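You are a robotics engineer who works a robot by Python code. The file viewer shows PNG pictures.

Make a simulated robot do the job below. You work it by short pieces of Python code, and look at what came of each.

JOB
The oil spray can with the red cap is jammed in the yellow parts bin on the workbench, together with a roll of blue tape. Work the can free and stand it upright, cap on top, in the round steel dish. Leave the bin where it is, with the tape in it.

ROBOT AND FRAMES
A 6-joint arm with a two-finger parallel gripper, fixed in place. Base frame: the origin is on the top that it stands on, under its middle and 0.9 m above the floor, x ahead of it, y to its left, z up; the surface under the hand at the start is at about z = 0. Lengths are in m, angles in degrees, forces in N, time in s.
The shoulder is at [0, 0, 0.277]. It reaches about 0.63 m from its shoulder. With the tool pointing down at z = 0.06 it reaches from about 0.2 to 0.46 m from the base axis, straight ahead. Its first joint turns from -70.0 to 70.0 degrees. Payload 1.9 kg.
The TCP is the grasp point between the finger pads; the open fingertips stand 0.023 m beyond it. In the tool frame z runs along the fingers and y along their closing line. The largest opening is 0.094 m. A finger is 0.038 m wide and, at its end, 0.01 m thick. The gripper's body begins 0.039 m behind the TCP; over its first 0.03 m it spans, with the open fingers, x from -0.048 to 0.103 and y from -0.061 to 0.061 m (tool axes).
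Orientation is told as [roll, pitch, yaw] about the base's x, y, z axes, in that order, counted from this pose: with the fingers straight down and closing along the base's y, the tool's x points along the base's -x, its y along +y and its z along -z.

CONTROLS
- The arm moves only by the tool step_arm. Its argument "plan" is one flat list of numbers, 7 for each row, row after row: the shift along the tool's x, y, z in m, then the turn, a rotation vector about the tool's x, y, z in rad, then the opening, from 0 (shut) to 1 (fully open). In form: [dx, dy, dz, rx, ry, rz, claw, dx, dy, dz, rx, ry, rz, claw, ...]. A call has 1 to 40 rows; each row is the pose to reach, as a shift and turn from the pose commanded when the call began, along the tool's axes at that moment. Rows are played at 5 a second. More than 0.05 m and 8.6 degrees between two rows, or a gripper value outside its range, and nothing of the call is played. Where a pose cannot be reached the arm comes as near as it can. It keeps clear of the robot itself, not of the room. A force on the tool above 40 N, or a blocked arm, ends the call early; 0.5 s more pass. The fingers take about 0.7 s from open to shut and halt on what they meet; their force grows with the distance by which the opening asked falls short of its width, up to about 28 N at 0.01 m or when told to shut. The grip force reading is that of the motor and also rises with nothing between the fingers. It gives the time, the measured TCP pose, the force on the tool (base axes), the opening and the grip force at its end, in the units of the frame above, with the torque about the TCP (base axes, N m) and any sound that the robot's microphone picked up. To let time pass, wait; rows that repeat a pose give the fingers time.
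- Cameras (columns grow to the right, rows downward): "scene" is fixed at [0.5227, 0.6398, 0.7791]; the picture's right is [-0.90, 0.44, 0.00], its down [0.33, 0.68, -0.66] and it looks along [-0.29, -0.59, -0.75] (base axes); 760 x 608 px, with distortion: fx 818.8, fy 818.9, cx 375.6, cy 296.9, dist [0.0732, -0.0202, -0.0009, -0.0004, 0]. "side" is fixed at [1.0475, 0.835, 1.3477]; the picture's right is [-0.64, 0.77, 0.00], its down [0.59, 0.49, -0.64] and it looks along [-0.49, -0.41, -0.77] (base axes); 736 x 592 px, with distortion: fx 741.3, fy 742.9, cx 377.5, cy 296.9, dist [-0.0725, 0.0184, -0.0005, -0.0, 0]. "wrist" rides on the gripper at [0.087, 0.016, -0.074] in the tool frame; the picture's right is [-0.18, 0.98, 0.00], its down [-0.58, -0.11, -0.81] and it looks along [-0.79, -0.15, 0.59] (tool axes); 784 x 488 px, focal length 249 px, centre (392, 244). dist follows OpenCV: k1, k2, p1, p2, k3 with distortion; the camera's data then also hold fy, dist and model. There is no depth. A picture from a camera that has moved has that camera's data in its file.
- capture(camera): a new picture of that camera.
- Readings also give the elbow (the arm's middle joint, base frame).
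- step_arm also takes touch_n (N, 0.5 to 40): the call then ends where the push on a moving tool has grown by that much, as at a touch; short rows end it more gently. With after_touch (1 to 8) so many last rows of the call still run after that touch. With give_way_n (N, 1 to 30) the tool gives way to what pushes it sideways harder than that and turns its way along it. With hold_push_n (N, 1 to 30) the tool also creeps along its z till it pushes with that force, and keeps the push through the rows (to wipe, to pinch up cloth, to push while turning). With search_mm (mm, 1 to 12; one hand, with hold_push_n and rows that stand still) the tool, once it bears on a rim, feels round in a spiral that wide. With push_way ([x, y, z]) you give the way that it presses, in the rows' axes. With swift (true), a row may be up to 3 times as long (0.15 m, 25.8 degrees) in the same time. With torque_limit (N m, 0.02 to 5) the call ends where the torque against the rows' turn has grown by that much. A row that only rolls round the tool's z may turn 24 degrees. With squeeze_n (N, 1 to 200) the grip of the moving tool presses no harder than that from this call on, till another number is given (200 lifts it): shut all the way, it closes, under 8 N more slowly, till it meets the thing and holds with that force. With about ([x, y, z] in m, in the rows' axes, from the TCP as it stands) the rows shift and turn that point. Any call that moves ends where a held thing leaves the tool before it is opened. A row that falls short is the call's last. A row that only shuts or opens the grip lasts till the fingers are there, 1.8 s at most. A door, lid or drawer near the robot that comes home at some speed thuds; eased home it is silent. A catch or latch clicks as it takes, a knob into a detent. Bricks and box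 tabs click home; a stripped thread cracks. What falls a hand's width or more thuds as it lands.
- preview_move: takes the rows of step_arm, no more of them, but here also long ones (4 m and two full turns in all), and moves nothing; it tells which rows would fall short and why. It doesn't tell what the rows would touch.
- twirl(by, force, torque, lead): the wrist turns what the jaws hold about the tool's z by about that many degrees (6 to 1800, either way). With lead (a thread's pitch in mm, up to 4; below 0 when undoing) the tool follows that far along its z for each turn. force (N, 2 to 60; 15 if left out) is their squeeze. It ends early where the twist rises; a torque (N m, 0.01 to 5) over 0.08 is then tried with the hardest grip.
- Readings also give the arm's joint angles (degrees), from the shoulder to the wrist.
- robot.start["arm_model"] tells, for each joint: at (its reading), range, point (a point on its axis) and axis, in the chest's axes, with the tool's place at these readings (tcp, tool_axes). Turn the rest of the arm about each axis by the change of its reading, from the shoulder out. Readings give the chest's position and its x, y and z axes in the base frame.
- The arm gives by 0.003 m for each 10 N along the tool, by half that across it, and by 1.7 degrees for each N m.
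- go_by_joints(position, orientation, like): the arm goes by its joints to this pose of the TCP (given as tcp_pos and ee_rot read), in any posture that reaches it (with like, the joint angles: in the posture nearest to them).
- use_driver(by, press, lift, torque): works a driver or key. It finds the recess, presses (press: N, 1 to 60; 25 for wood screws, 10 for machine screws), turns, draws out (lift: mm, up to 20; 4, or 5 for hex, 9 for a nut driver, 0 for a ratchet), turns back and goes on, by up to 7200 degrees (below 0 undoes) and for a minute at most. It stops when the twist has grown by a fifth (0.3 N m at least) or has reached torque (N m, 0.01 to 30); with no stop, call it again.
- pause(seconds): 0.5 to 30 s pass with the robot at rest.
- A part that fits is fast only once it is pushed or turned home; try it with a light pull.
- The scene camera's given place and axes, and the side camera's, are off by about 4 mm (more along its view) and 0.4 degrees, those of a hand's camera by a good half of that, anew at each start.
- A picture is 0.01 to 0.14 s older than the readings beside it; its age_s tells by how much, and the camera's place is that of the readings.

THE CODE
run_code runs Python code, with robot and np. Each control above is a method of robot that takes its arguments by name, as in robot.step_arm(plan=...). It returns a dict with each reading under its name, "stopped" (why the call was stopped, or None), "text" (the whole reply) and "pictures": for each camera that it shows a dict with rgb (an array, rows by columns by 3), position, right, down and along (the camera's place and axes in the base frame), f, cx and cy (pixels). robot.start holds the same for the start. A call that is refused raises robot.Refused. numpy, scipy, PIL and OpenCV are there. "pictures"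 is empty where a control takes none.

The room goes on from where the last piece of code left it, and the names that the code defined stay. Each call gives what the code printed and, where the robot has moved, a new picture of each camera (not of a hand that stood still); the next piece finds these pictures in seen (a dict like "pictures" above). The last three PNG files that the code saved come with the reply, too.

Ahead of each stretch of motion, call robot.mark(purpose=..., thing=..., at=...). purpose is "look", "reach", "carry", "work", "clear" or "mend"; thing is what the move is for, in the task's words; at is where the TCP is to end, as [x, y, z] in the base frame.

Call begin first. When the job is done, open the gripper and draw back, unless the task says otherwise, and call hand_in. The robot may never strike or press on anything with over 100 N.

Request:
begin()

```text
The code runs in /workdir/runs/start0.
t: 0.0
tcp_pos: [0.2357, 0.2566, 0.2654]
ee_rot: [0.2, 0.0, 0.1]
force: [0.5, -0.6, 0.1]
torque: [0.02, 0.03, 0.01]
width: 0.0939
grasp_force: 0.1
joint angles: [-47.4, 30.5, 0.0, 81.9, -22.6, 79.9, 24.6]
elbow: [0.1045, 0.1131, 0.4869]
chest position: [0.0006, -0.0006, 0.2776]
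chest axes: [[1.0, 0.0, 0.0], [0.0, 1.0, 0.0], [0.0, 0.0, 1.0]]
at 0 s; pictures: scene, wrist, side
```

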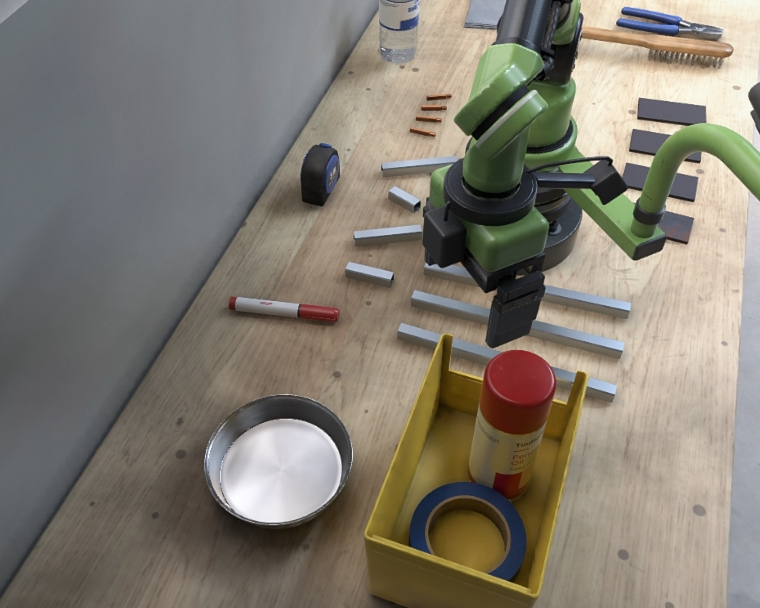

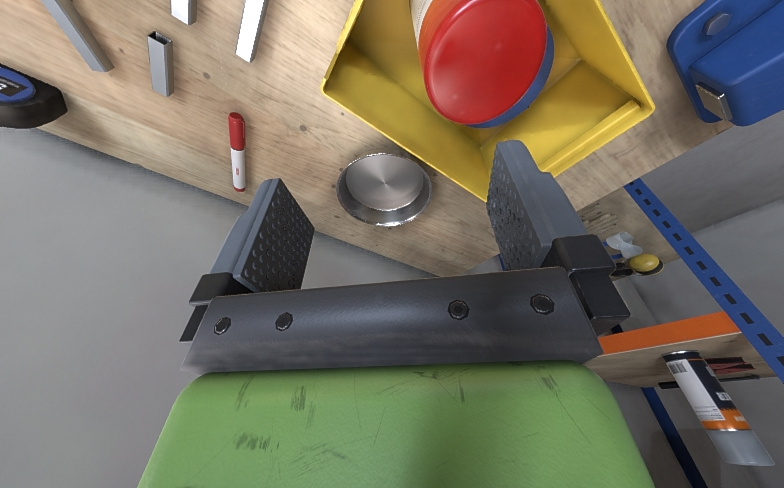

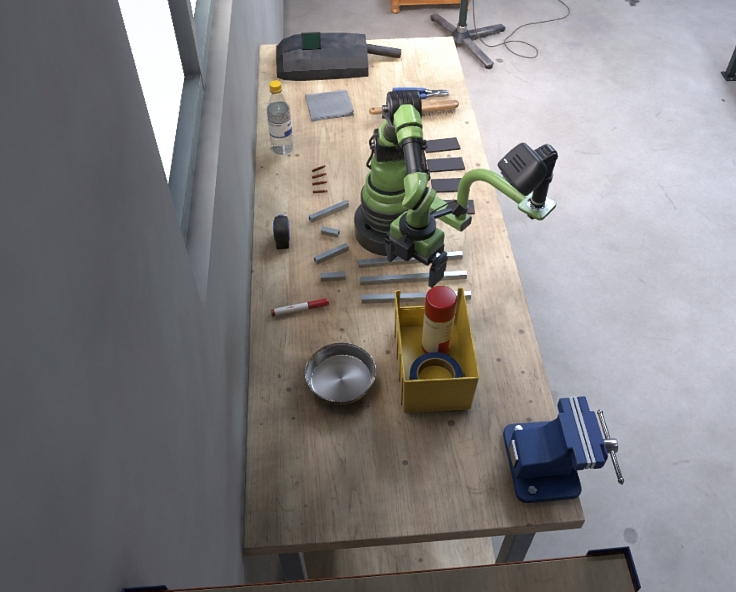

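```python
from PIL import Image
import cv2
S=robot.start
for k,v in S.items():
    if k!='pictures': print(k, v)
for c,p in S['pictures'].items():
    print(c,{k:v for k,v in p.items() if k!='rgb'})
def crop(p,box,s,name):
    im=Image.fromarray(p['rgb']).crop(box); im=im.resize((im.width*s,im.height*s),Image.LANCZOS); im.save(name)
P0=S['pictures']
crop(P0['scene'],(350,310,620,608),4,'a.png')
crop(P0['side'],(370,260,500,420),7,'b.png')
crop(P0['wrist'],(300,0,680,240),3,'c.png')
```

```text
stopped None
text t: 0.0
tcp_pos: [0.2357, 0.2566, 0.2654]
ee_rot: [0.2, 0.0, 0.1]
force: [0.5, -0.6, 0.1]
torque: [0.02, 0.03, 0.01]
width: 0.0939
grasp_force: 0.1
joint angles: [-47.4, 30.5, 0.0, 81.9, -22.6, 79.9, 24.6]
elbow: [0.1045, 0.1131, 0.4869]
chest position: [0.0006, -0.0006, 0.2776]
chest axes: [[1.0, 0.0, 0.0], [0.0, 1.0, 0.0], [0.0, 0.0, 1.0]]
t 0.0
tcp_pos [0.2357, 0.2566, 0.2654]
ee_rot [0.2, 0.0, 0.1]
force [0.5, -0.6, 0.1]
torque [0.02, 0.03, 0.01]
width 0.0939
grasp_force 0.1
joint angles [-47.4, 30.5, 0.0, 81.9, -22.6, 79.9, 24.6]
elbow [0.1045, 0.1131, 0.4869]
chest position [0.0006, -0.0006, 0.2776]
chest axes [[1.0, 0.0, 0.0], [0.0, 1.0, 0.0], [0.0, 0.0, 1.0]]
arm_model {'at': [-47.41, 30.48, 0.0, 81.86, -22.6, 79.85, 24.57], 'range': [[-68.0, 68.0], [-84.0, 118.0], [0.0, 0.0], [2.0, 147.0], [-164.0, 164.0], [-164.0, 164.0], [-172.0, 172.0]], 'point': [[0.0, 0.0, -0.107], [0.0, 0.0, 0.0], [0.0265, 0.0289, 0.0666], [0.1026, 0.1116, 0.2097], [0.1494, 0.1626, 0.2076], [0.2356, 0.2563, 0.1553], [0.2356, 0.2565, 0.0953]], 'axis': [[0.0, 0.0, -1.0], [-0.7363, 0.6767, 0.0], [0.0, 0.0, 0.0], [-0.7363, 0.6767, 0.0], [0.6259, 0.681, -0.3801], [-0.3611, 0.7885, -0.4979], [0.0003, 0.003, -1.0]], 'slides': [False, False, False, False, False, False, False], 'tcp': [0.2356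, 0.2568, -0.0117], 'tool_axes': [[-1.0, -0.0016, -0.0003], [-0.0016, 1.0, 0.003], [0.0003, 0.003, -1.0]]}
scene {'position': array([0.5227, 0.6398, 0.7791]), 'right': array([-0.8973,  0.4415,  0.    ]), 'down': array([ 0.3325,  0.6757, -0.6579]), 'along': array([-0.2904, -0.5903, -0.7531]), 'f': 818.8, 'cx': 375.6, 'cy': 296.9, 'fy': 818.9, 'dist': array([ 0.0732, -0.0202, -0.0009, -0.0004,  0.    ]), 'model': 'radial', 'age_s': 0.053}
wrist {'position': array([0.1499, 0.2737, 0.3387]), 'right': array([0.1824, 0.9832, 0.0024]), 'down': array([ 0.5814, -0.1098,  0.8062]), 'along': array([ 0.7928, -0.1457, -0.5917]), 'f': 249.2, 'cx': 392.0, 'cy': 244.0, 'age_s': 0.049}
side {'position': array([1.0475, 0.835 , 1.3477]), 'right': array([-0.6424,  0.7664,  0.    ]), 'down': array([ 0.5902,  0.4948, -0.6378]), 'along': array([-0.4888, -0.4097, -0.7702]), 'f': 741.3, 'cx': 377.5, 'cy': 296.9, 'fy': 742.9, 'dist': array([-0.0725,  0.0184, -0.0005, -0.    ,  0.    ]), 'model': 'radial', 'age_s': 0.032}
at 0 s; pictures: a.png, b.png, c.png
```

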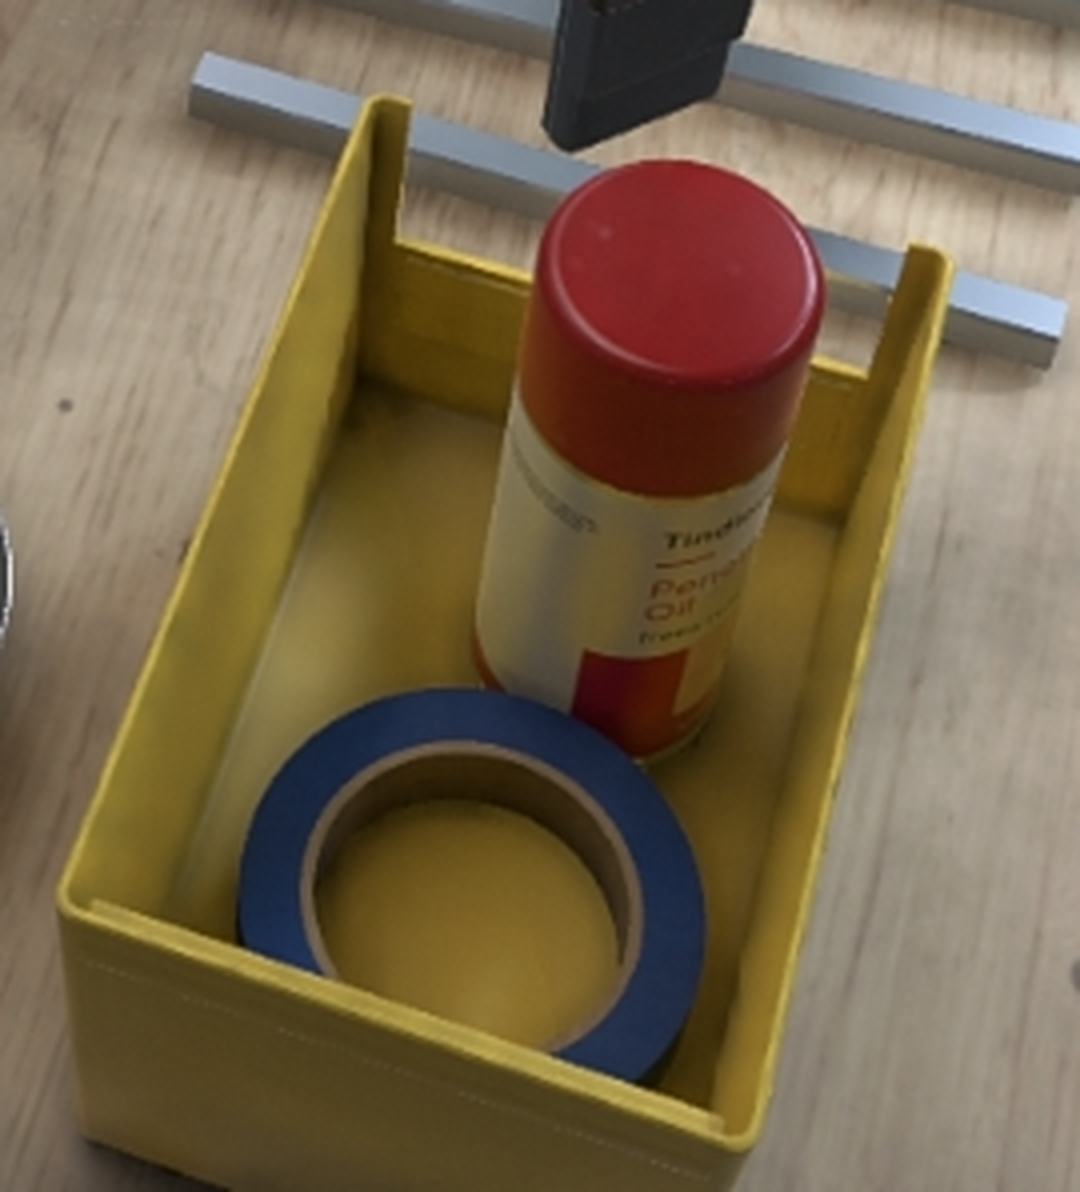

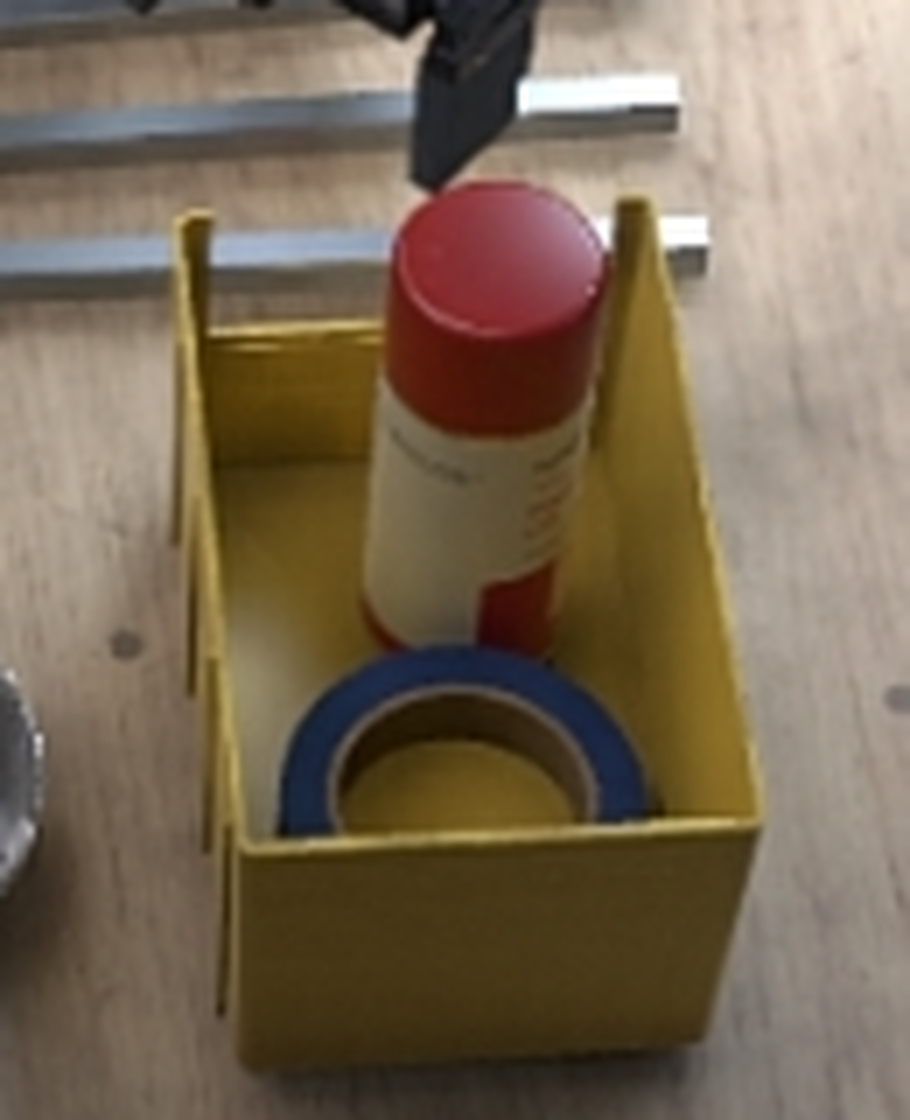

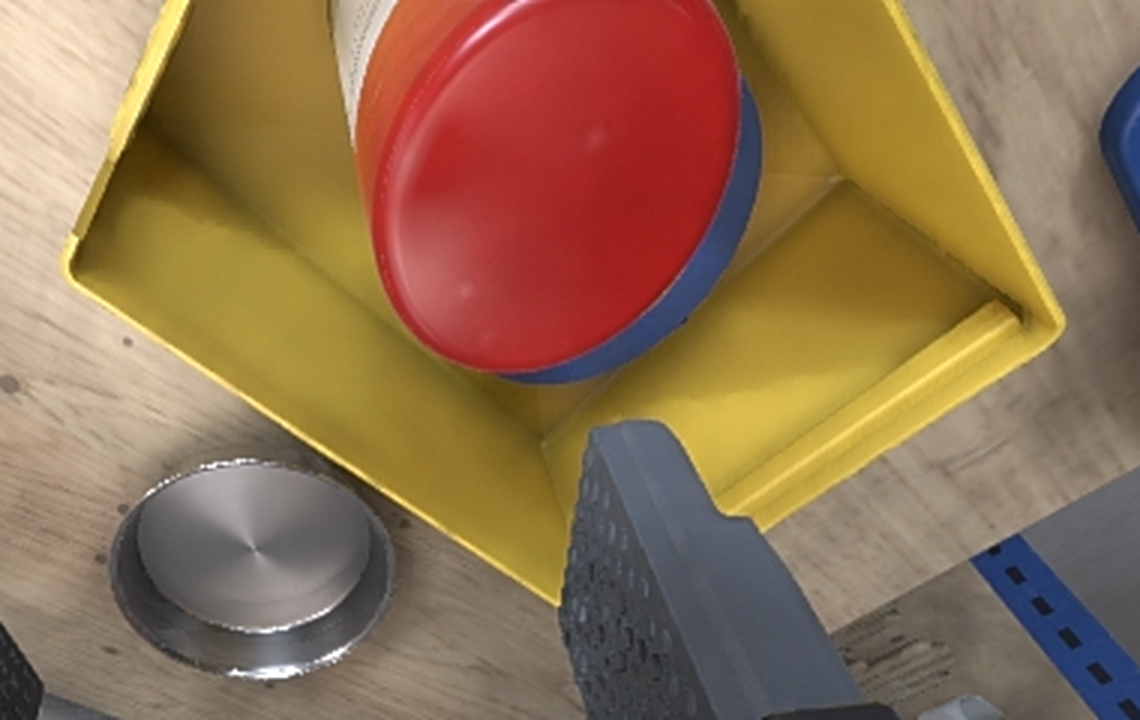

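```python
from scipy.optimize import least_squares
from scipy.spatial.transform import Rotation as Rot
def KD(p):
    K=np.array([[p['f'],0,p['cx']],[0,p.get('fy',p['f']),p['cy']],[0,0,1.]])
    D=np.array(p.get('dist',np.zeros(5)),float)
    R=np.array([p['right'],p['down'],p['along']],float)
    return K,D,R,np.array(p['position'],float)
def ray(p,uv):
    K,D,R,c=KD(p)
    n=cv2.undistortPoints(np.array([[uv]],float),K,D)[0,0]
    d=R.T@np.array([n[0],n[1],1]); return c,d/np.linalg.norm(d)
def proj(p,X):
    K,D,R,c=KD(p)
    X=np.atleast_2d(X).astype(float)
    Y=(X-c)@R.T
    return cv2.projectPoints(Y,np.zeros(3),np.zeros(3),K,D)[0][:,0]
def onz(p,uv,z):
    c,d=ray(p,uv); return c+d*(z-c[2])/d[2]
def tri(obs):
    A=np.zeros((3,3));b=np.zeros(3)
    for p,uv in obs:
        c,d=ray(p,uv);M=np.eye(3)-np.outer(d,d);A+=M;b+=M@c
    X=np.linalg.solve(A,b)
    return X,[np.round(proj(p,X)[0]-uv,1) for p,uv in obs]
sc,sd,wr=P0['scene'],P0['side'],P0['wrist']
A=lambda x,y:(350+x/4-.5,310+y/4-.5)
B=lambda x,y:(370+x/7-.5,260+y/7-.5)
C=lambda x,y:(300+x/3-.5,y/3-.5)
np.set_printoptions(precision=4,suppress=True)
print('cap',tri([(sc,A(681,268)),(sd,B(499,257))]))
print('cap',tri([(sc,A(681,268)),(sd,B(499,257)),(wr,C(555,185))]))
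print('corner far left',tri([(sc,A(375,100)),(sd,B(180,215)),(wr,C(65,272))]))
print('corner far right',tri([(sc,A(948,255)),(sd,B(648,200))]))
print('corner near left',tri([(sc,A(63,905)),(sd,B(243,852)),(wr,C(560,606))]))
print('corner near right',tri([(sc,A(750,1145)),(sd,B(760,824)),(wr,C(1063,328))]))
print('floor far left',tri([(sc,A(358,380)),(wr,C(148,120))]))
print('tape',tri([(sc,A(472,905)),(sd,B(463,810))]))
print('dish',tri([(sc,(281,469)),(sd,(342,379)),(wr,C(255,550))]))
crop(P0['scene'],(190,380,370,540),5,'a.png')
crop(P0['side'],(290,330,390,420),8,'b.png')
crop(P0['scene'],(400,130,680,360),4,'c.png')
```

```text
cap (array([0.2111, 0.3048, 0.1658]), [array([-0. ,  0.9]), array([-0.1, -0.3])])
cap (array([0.214 , 0.311 , 0.1734]), [array([2.1, 2.2]), array([ 1.7, -0.4]), array([-9. ,  8.7])])
corner far left (array([0.2279, 0.1994, 0.118 ]), [array([0.4, 0.6]), array([0.4, 0.3]), array([-1.9,  1.3])])
corner far right (array([0.1197, 0.2993, 0.1065]), [array([-0. ,  1.9]), array([-0.2, -0.8])])
corner near left (array([0.3925, 0.3537, 0.1058]), [array([-0.6, -0.8]), array([-0.6, -0. ]), array([ 1.6, -0.9])])
corner near right (array([0.2942, 0.4689, 0.1217]), [array([0.5, 2.3]), array([ 2.3, -1.2]), array([-8.7,  4.4])])
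floor far left (array([0.2283, 0.2099, 0.0012]), [array([2.5, 1.8]), array([-2.1,  2.8])])
tape (array([0.2803, 0.3561, 0.0008]), [array([0.3, 0.8]), array([-0.2, -0.3])])
dish (array([0.421 , 0.21  , 0.0078]), [array([0.8, 2.1]), array([-0.1, -0.4]), array([-0.8,  0.6])])
at 0 s; pictures: a.png, b.png, c.png
```

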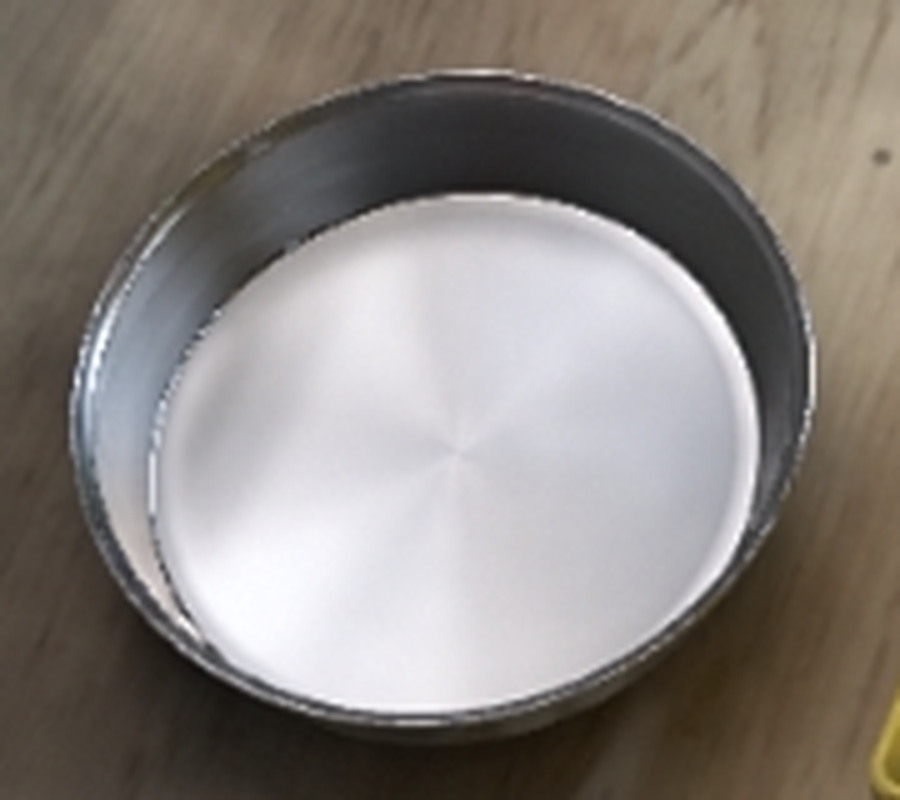

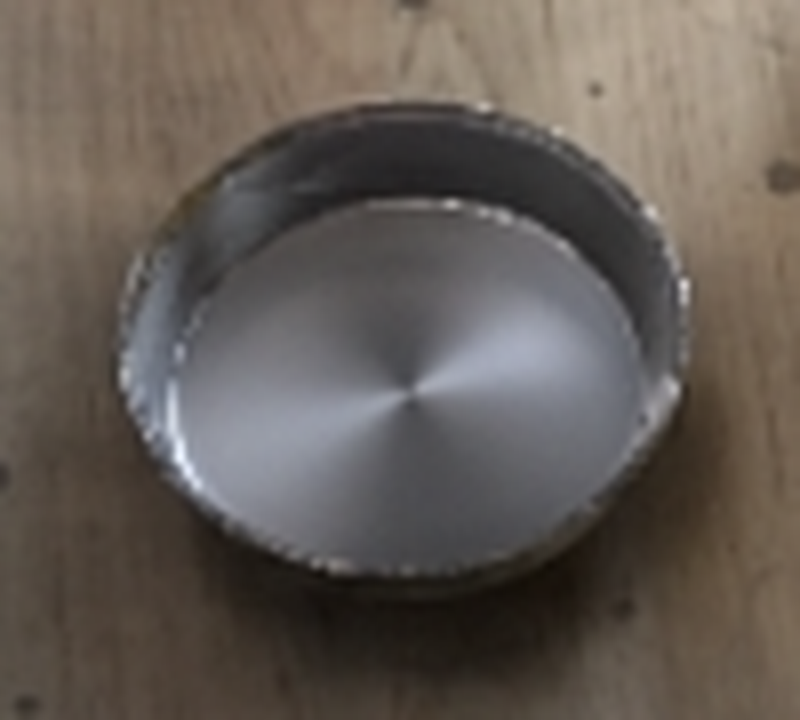

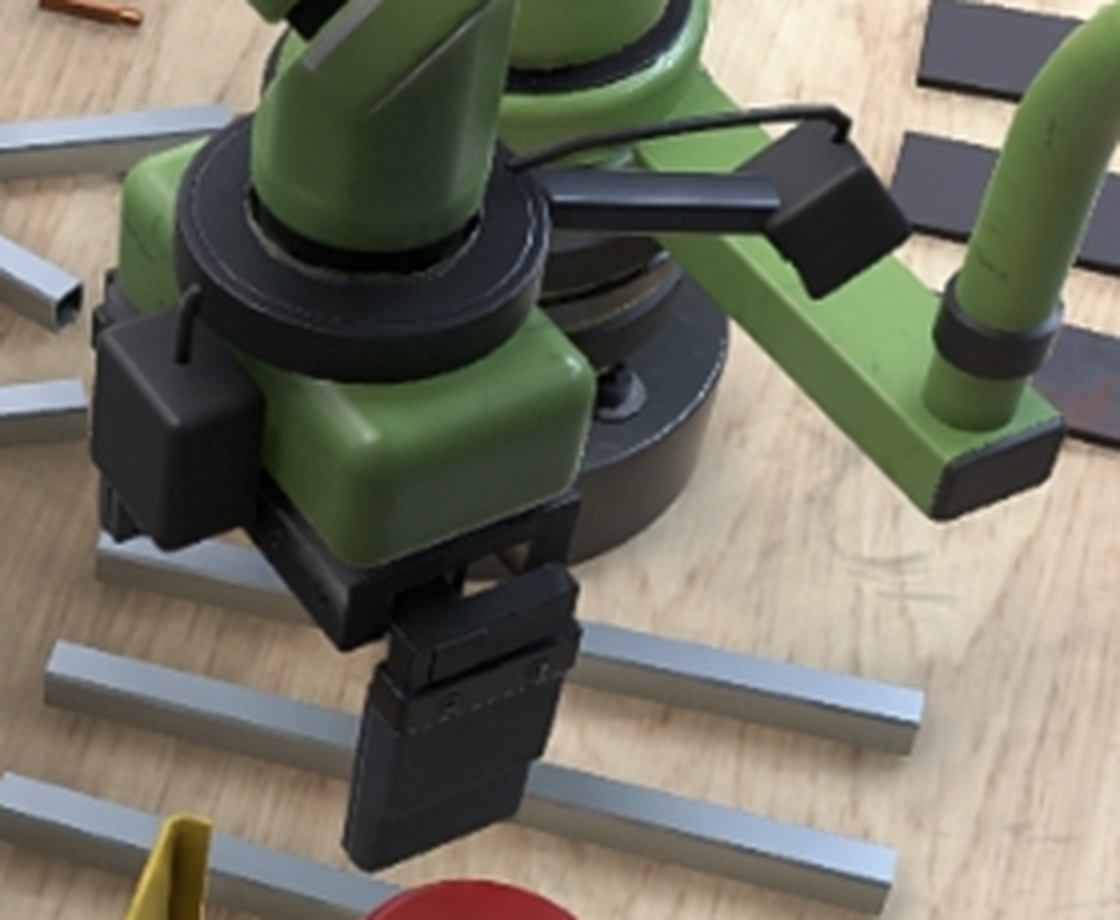

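```python
def capmask(p,seed):
    im=p['rgb'].astype(float);r,g,b=im[...,0],im[...,1],im[...,2]
    m=((r>1.45*g)&(r>1.15*b)&(r>45)).astype(np.uint8)
    n,l=cv2.connectedComponents(m); m=(l==l[seed[1],seed[0]]).astype(np.uint8)
    c=max(cv2.findContours(m,cv2.RETR_EXTERNAL,cv2.CHAIN_APPROX_NONE)[0],key=len)[:,0]
    return c
for p,seed,box,s,n in [(sc,(520,378),(450,330,590,520),6,'a.png'),(sd,(440,298),(405,275,475,365),12,'b.png'),(wr,(490,60),(390,0,580,150),6,'c.png')]:
    c=capmask(p,seed)
    im=np.array(Image.fromarray(p['rgb']).crop(box).resize(((box[2]-box[0])*s,(box[3]-box[1])*s),Image.BICUBIC))
    im=(255*(im/255.)**0.75).astype(np.uint8)
    for u in c: cv2.circle(im,(int((u[0]+.5-box[0])*s),int((u[1]+.5-box[1])*s)),1,(0,255,0),-1)
    Image.fromarray(im).save(n)
```

```text
at 0 s; pictures: a.png, b.png, c.png
```

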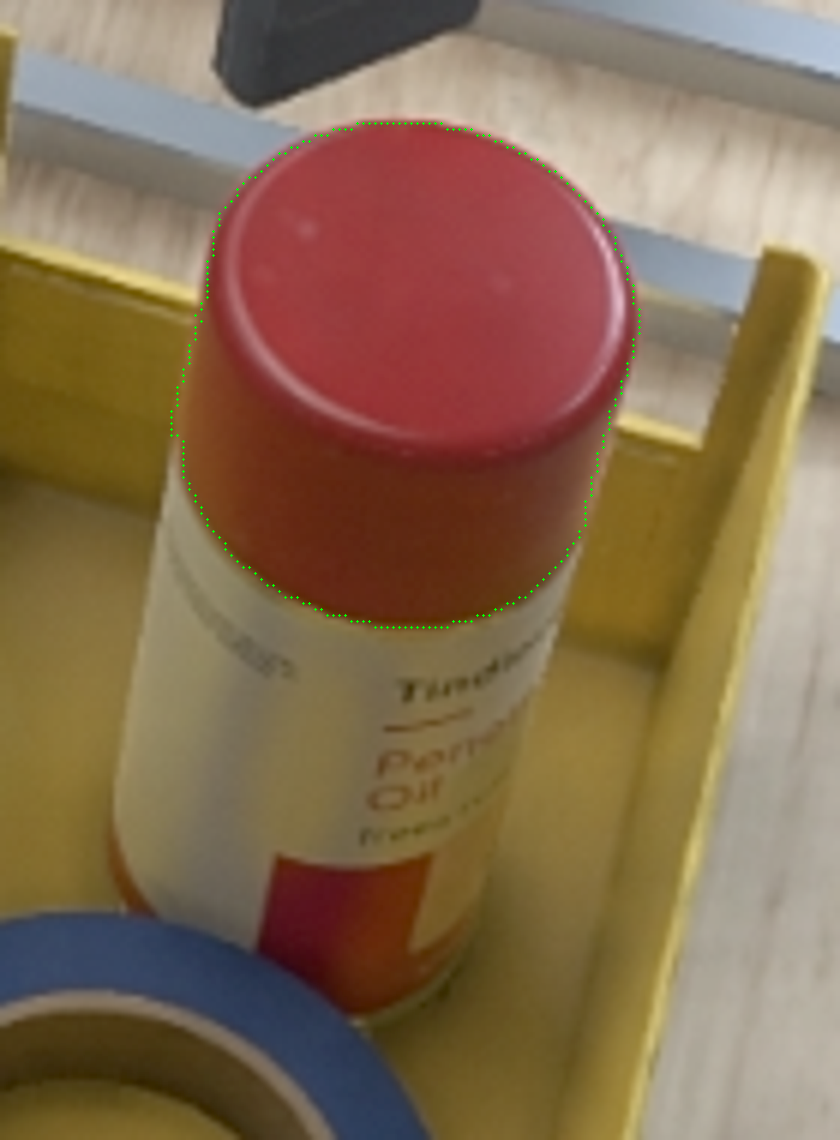

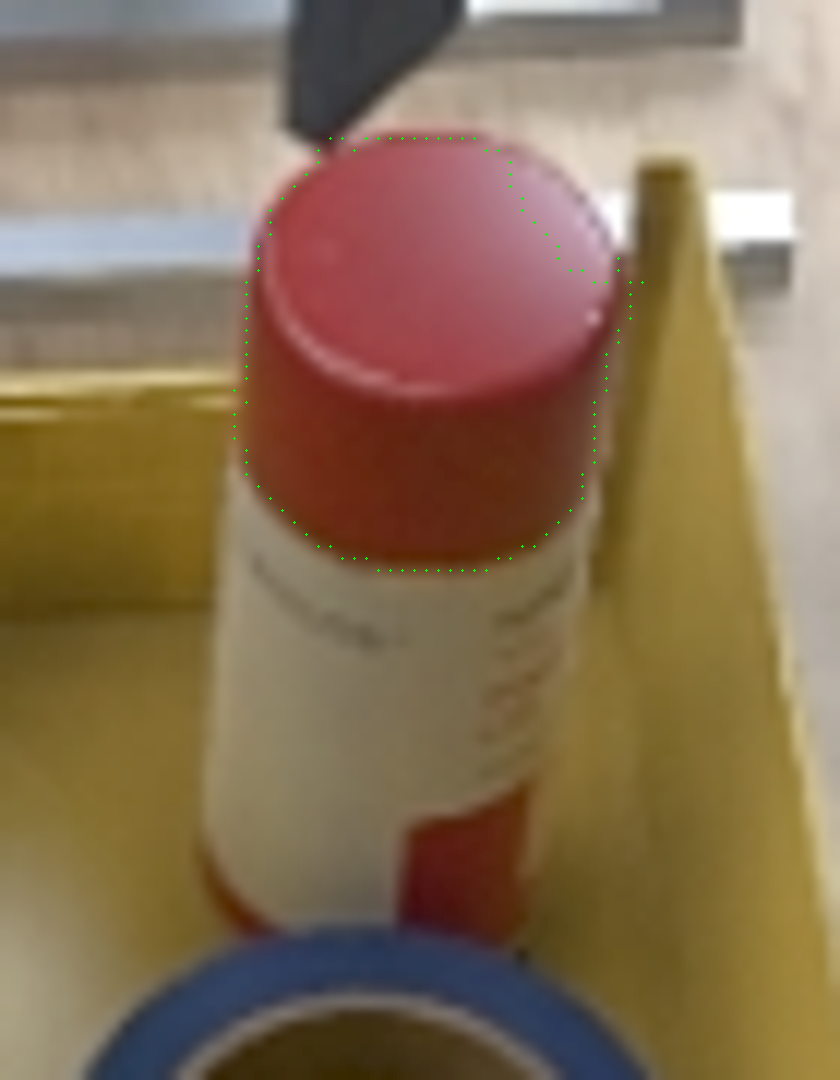

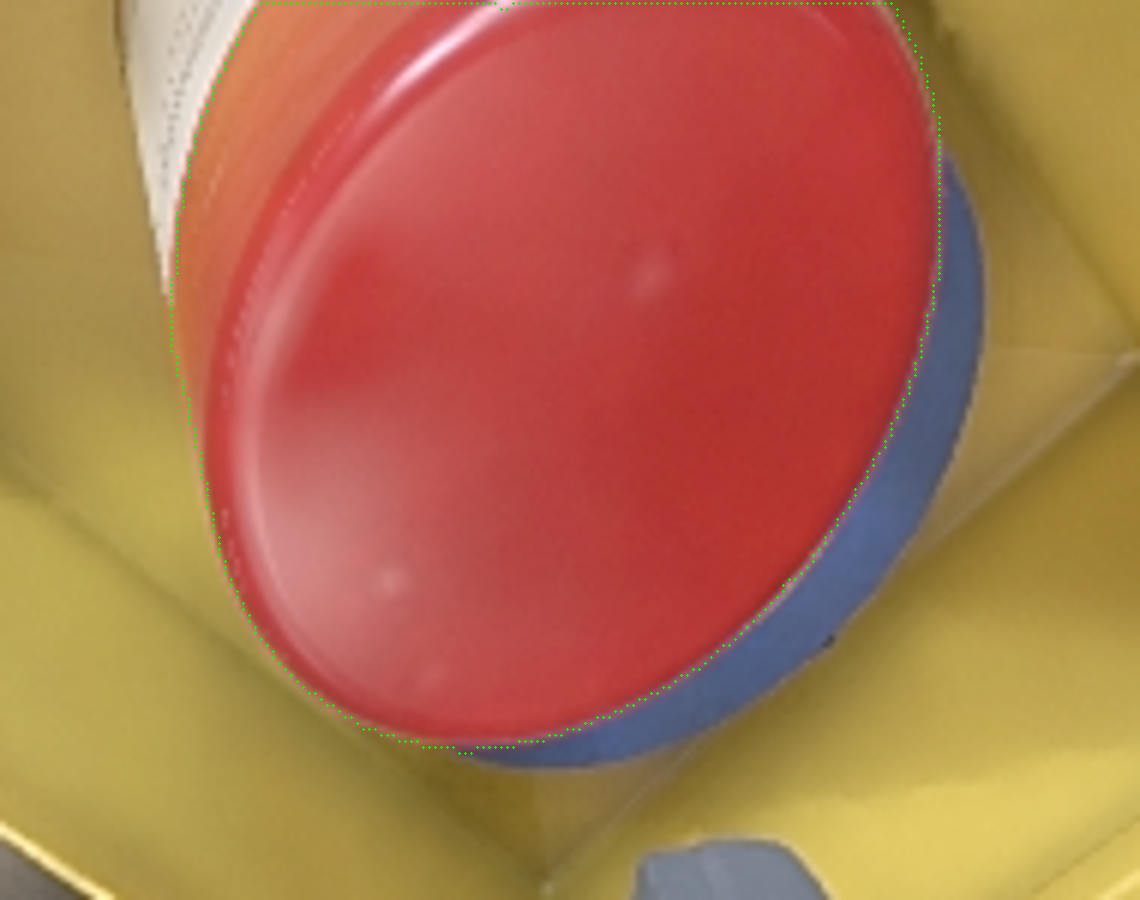

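```python
A2=lambda x,y:(450+x/6-.5,330+y/6-.5)
B2=lambda x,y:(405+x/12-.5,275+y/12-.5)
C2=lambda x,y:(390+x/6-.5,y/6-.5)
print('spot1',tri([(sc,A2(305,229)),(sd,B2(325,250)),(wr,C2(391,580))]))
print('spot2',tri([(sc,A2(499,284)),(wr,C2(652,273))]))
th=np.linspace(0,2*np.pi,90,endpoint=False)
def ring(c,ax,r):
    ax=ax/np.linalg.norm(ax);u=np.cross(ax,[0,1,0]);u/=np.linalg.norm(u);v=np.cross(ax,u)
    return c+r*(np.outer(np.cos(th),u)+np.outer(np.sin(th),v))
def cyl(top,ax,r,h,f=0.004):
    ax=ax/np.linalg.norm(ax)
    return np.vstack([ring(top-ax*f*(1-np.cos(a)),ax,r-f*(1-np.sin(a))) for a in np.linspace(0,np.pi/2,5)]+[ring(top-ax*h,ax,r)])
def hres(p,X,pts):
    h=cv2.convexHull(proj(p,X).astype(np.float32))
    return np.array([cv2.pointPolygonTest(h,(float(u),float(v)),True) for u,v in pts])
cs=capmask(sc,(520,378)); cw=capmask(wr,(490,60)); cw=cw[cw[:,1]>3]; cd=capmask(sd,(440,298)); cd=cd[~((cd[:,0]>445)&(cd[:,1]<300))]
bs=[A2(165,490),A2(140,640),A2(113,810),A2(112,870),A2(575,570),A2(535,705),A2(490,890),A2(462,975),A2(420,1008),A2(370,1026)]
bd=[B2(228,500),B2(212,700),B2(198,850),B2(592,530),B2(560,720)]
bw=[C2(122,40),C2(160,270)]
def res(q):
    top=q[:3];ax=np.array([q[3],q[4],1]);r=q[5]
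    X=cyl(top,ax,r,q[6]);Y=cyl(top,ax,q[8],q[7])
    return np.r_[hres(sc,X,cs)-.2,hres(wr,X,cw),(hres(sd,X,cd)-.2),3*hres(sc,Y,bs),3*hres(sd,Y,bd),3*hres(wr,Y,bw)]
o=least_squares(res,[.211,.305,.17,0,0,.03,.045,.165,.03],diff_step=None,x_scale=[.01]*3+[.1,.1]+[.01]*4,jac=lambda q:np.array([(res(q+e*2e-4)-res(q-e*2e-4))/4e-4 for e in np.eye(9)]).T,loss='soft_l1')
print(o.x,np.sqrt(np.mean(o.fun**2)))
q=o.x
for p,box,s,n in [(sc,(450,330,590,520),6,'a.png'),(wr,(390,0,580,150),6,'c.png')]:
    im=np.array(Image.fromarray(p['rgb']).crop(box).resize(((box[2]-box[0])*s,(box[3]-box[1])*s),Image.BICUBIC))
    ax=np.array([q[3],q[4],1])
    for u in proj(p,np.vstack([cyl(q[:3],ax,q[5],q[6]),ring(q[:3]-ax*q[7],ax,q[8])])): cv2.circle(im,(int((u[0]+.5-box[0])*s),int((u[1]+.5-box[1])*s)),1,(0,255,0),-1)
    Image.fromarray(im).save(n)
# dish
A3=lambda x,y:(190+x/5-.5,380+y/5-.5)
B3=lambda x,y:(290+x/8-.5,330+y/8-.5)
print('dish centre',tri([(sc,A3(457,457)),(sd,B3(411,393)),(wr,C(255,550))]))
rim={0:[A3(470,73),A3(812,370),A3(74,420),A3(400,721),A3(200,180),A3(700,160),A3(650,640),A3(170,625)],1:[B3(420,104),B3(686,310),B3(122,360),B3(400,572),B3(230,175),B3(620,485)],2:[C(245,461),C(396,570),C(111,565),C(265,677)]}
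def rr(q):
    return np.array([np.linalg.norm(onz(p,u,q[2])[:2]-q[:2])-q[3] for i,p in enumerate([sc,sd,wr]) for u in rim[i]])
o2=least_squares(rr,[.42,.21,.03,.07]);print(o2.x,o2.fun)
for nm,uv in [('tape L',A(240,890)),('tape R',A(706,930)),('tape far',A(470,688)),('tape c',A(472,905))]: print(nm,onz(sc,uv,0.028))
```

```text
spot1 (array([0.2269, 0.2958, 0.1762]), [array([0.6, 2. ]), array([ 1.3, -0.3]), array([-5.4,  4.4])])
spot2 (array([0.2048, 0.3184, 0.1783]), [array([3.3, 1. ]), array([-4.8,  5.7])])
[ 0.2127  0.3142  0.1771 -0.0454  0.0207  0.033   0.0439  0.1755  0.0315] 2.6642133522524976
dish centre (array([0.4218, 0.2094, 0.0068]), [array([0.1, 0.5]), array([0.6, 0.3]), array([-1. ,  0.6])])
[0.4212 0.2085 0.0363 0.0746] [ 0.0019  0.0004  0.0009 -0.0009  0.0003 -0.001  -0.0024 -0.0016 -0.0002
 -0.0012  0.0022 -0.0001 -0.003  -0.0008  0.0025  0.0041 -0.0011 -0.0001]
tape L [0.3372 0.3372 0.028 ]
tape R [0.2414 0.395  0.028 ]
tape far [0.2596 0.3151 0.028 ]
tape c [0.2887 0.3652 0.028 ]
at 0 s; pictures: a.png, c.png
```

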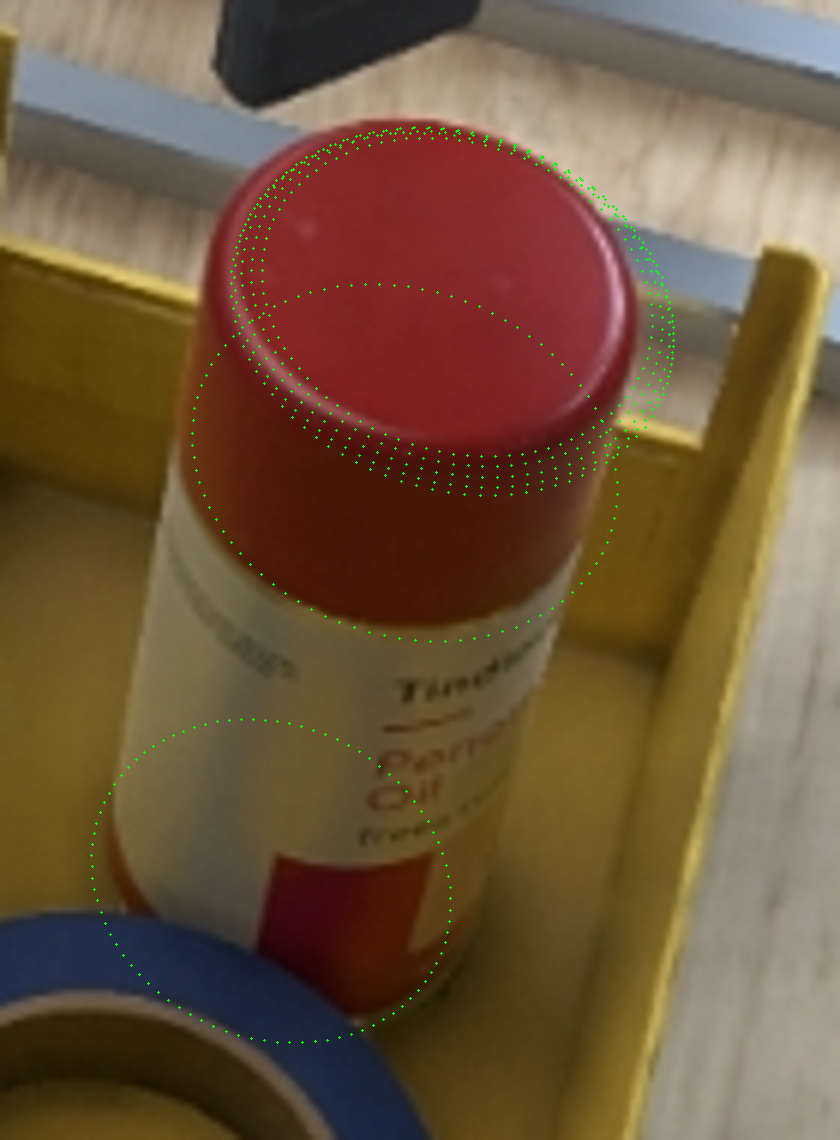

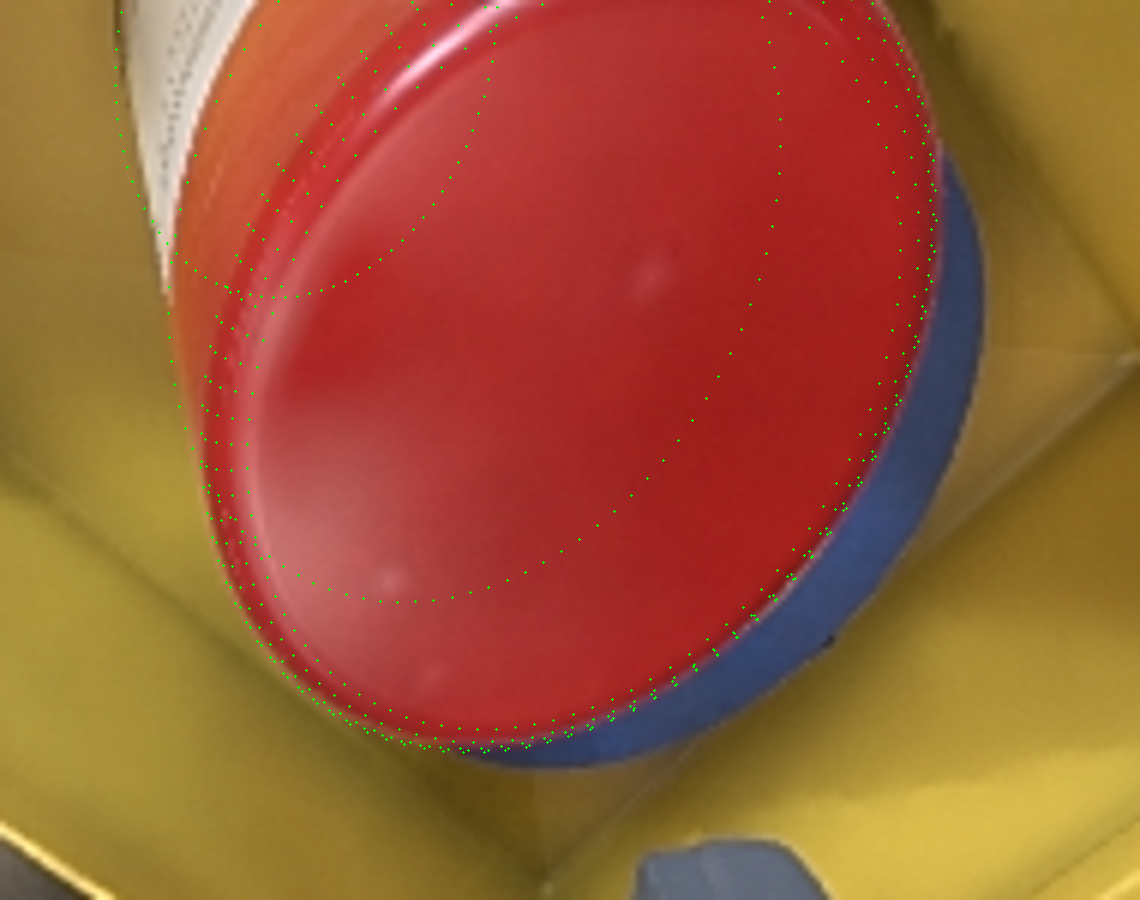

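```python
crop(wr,(0,0,440,240),3,'a.png')
crop(sc,(200,140,500,420),4,'b.png')
crop(sd,(250,190,420,350),7,'c.png')
```

```text
at 0 s; pictures: a.png, b.png, c.png
```

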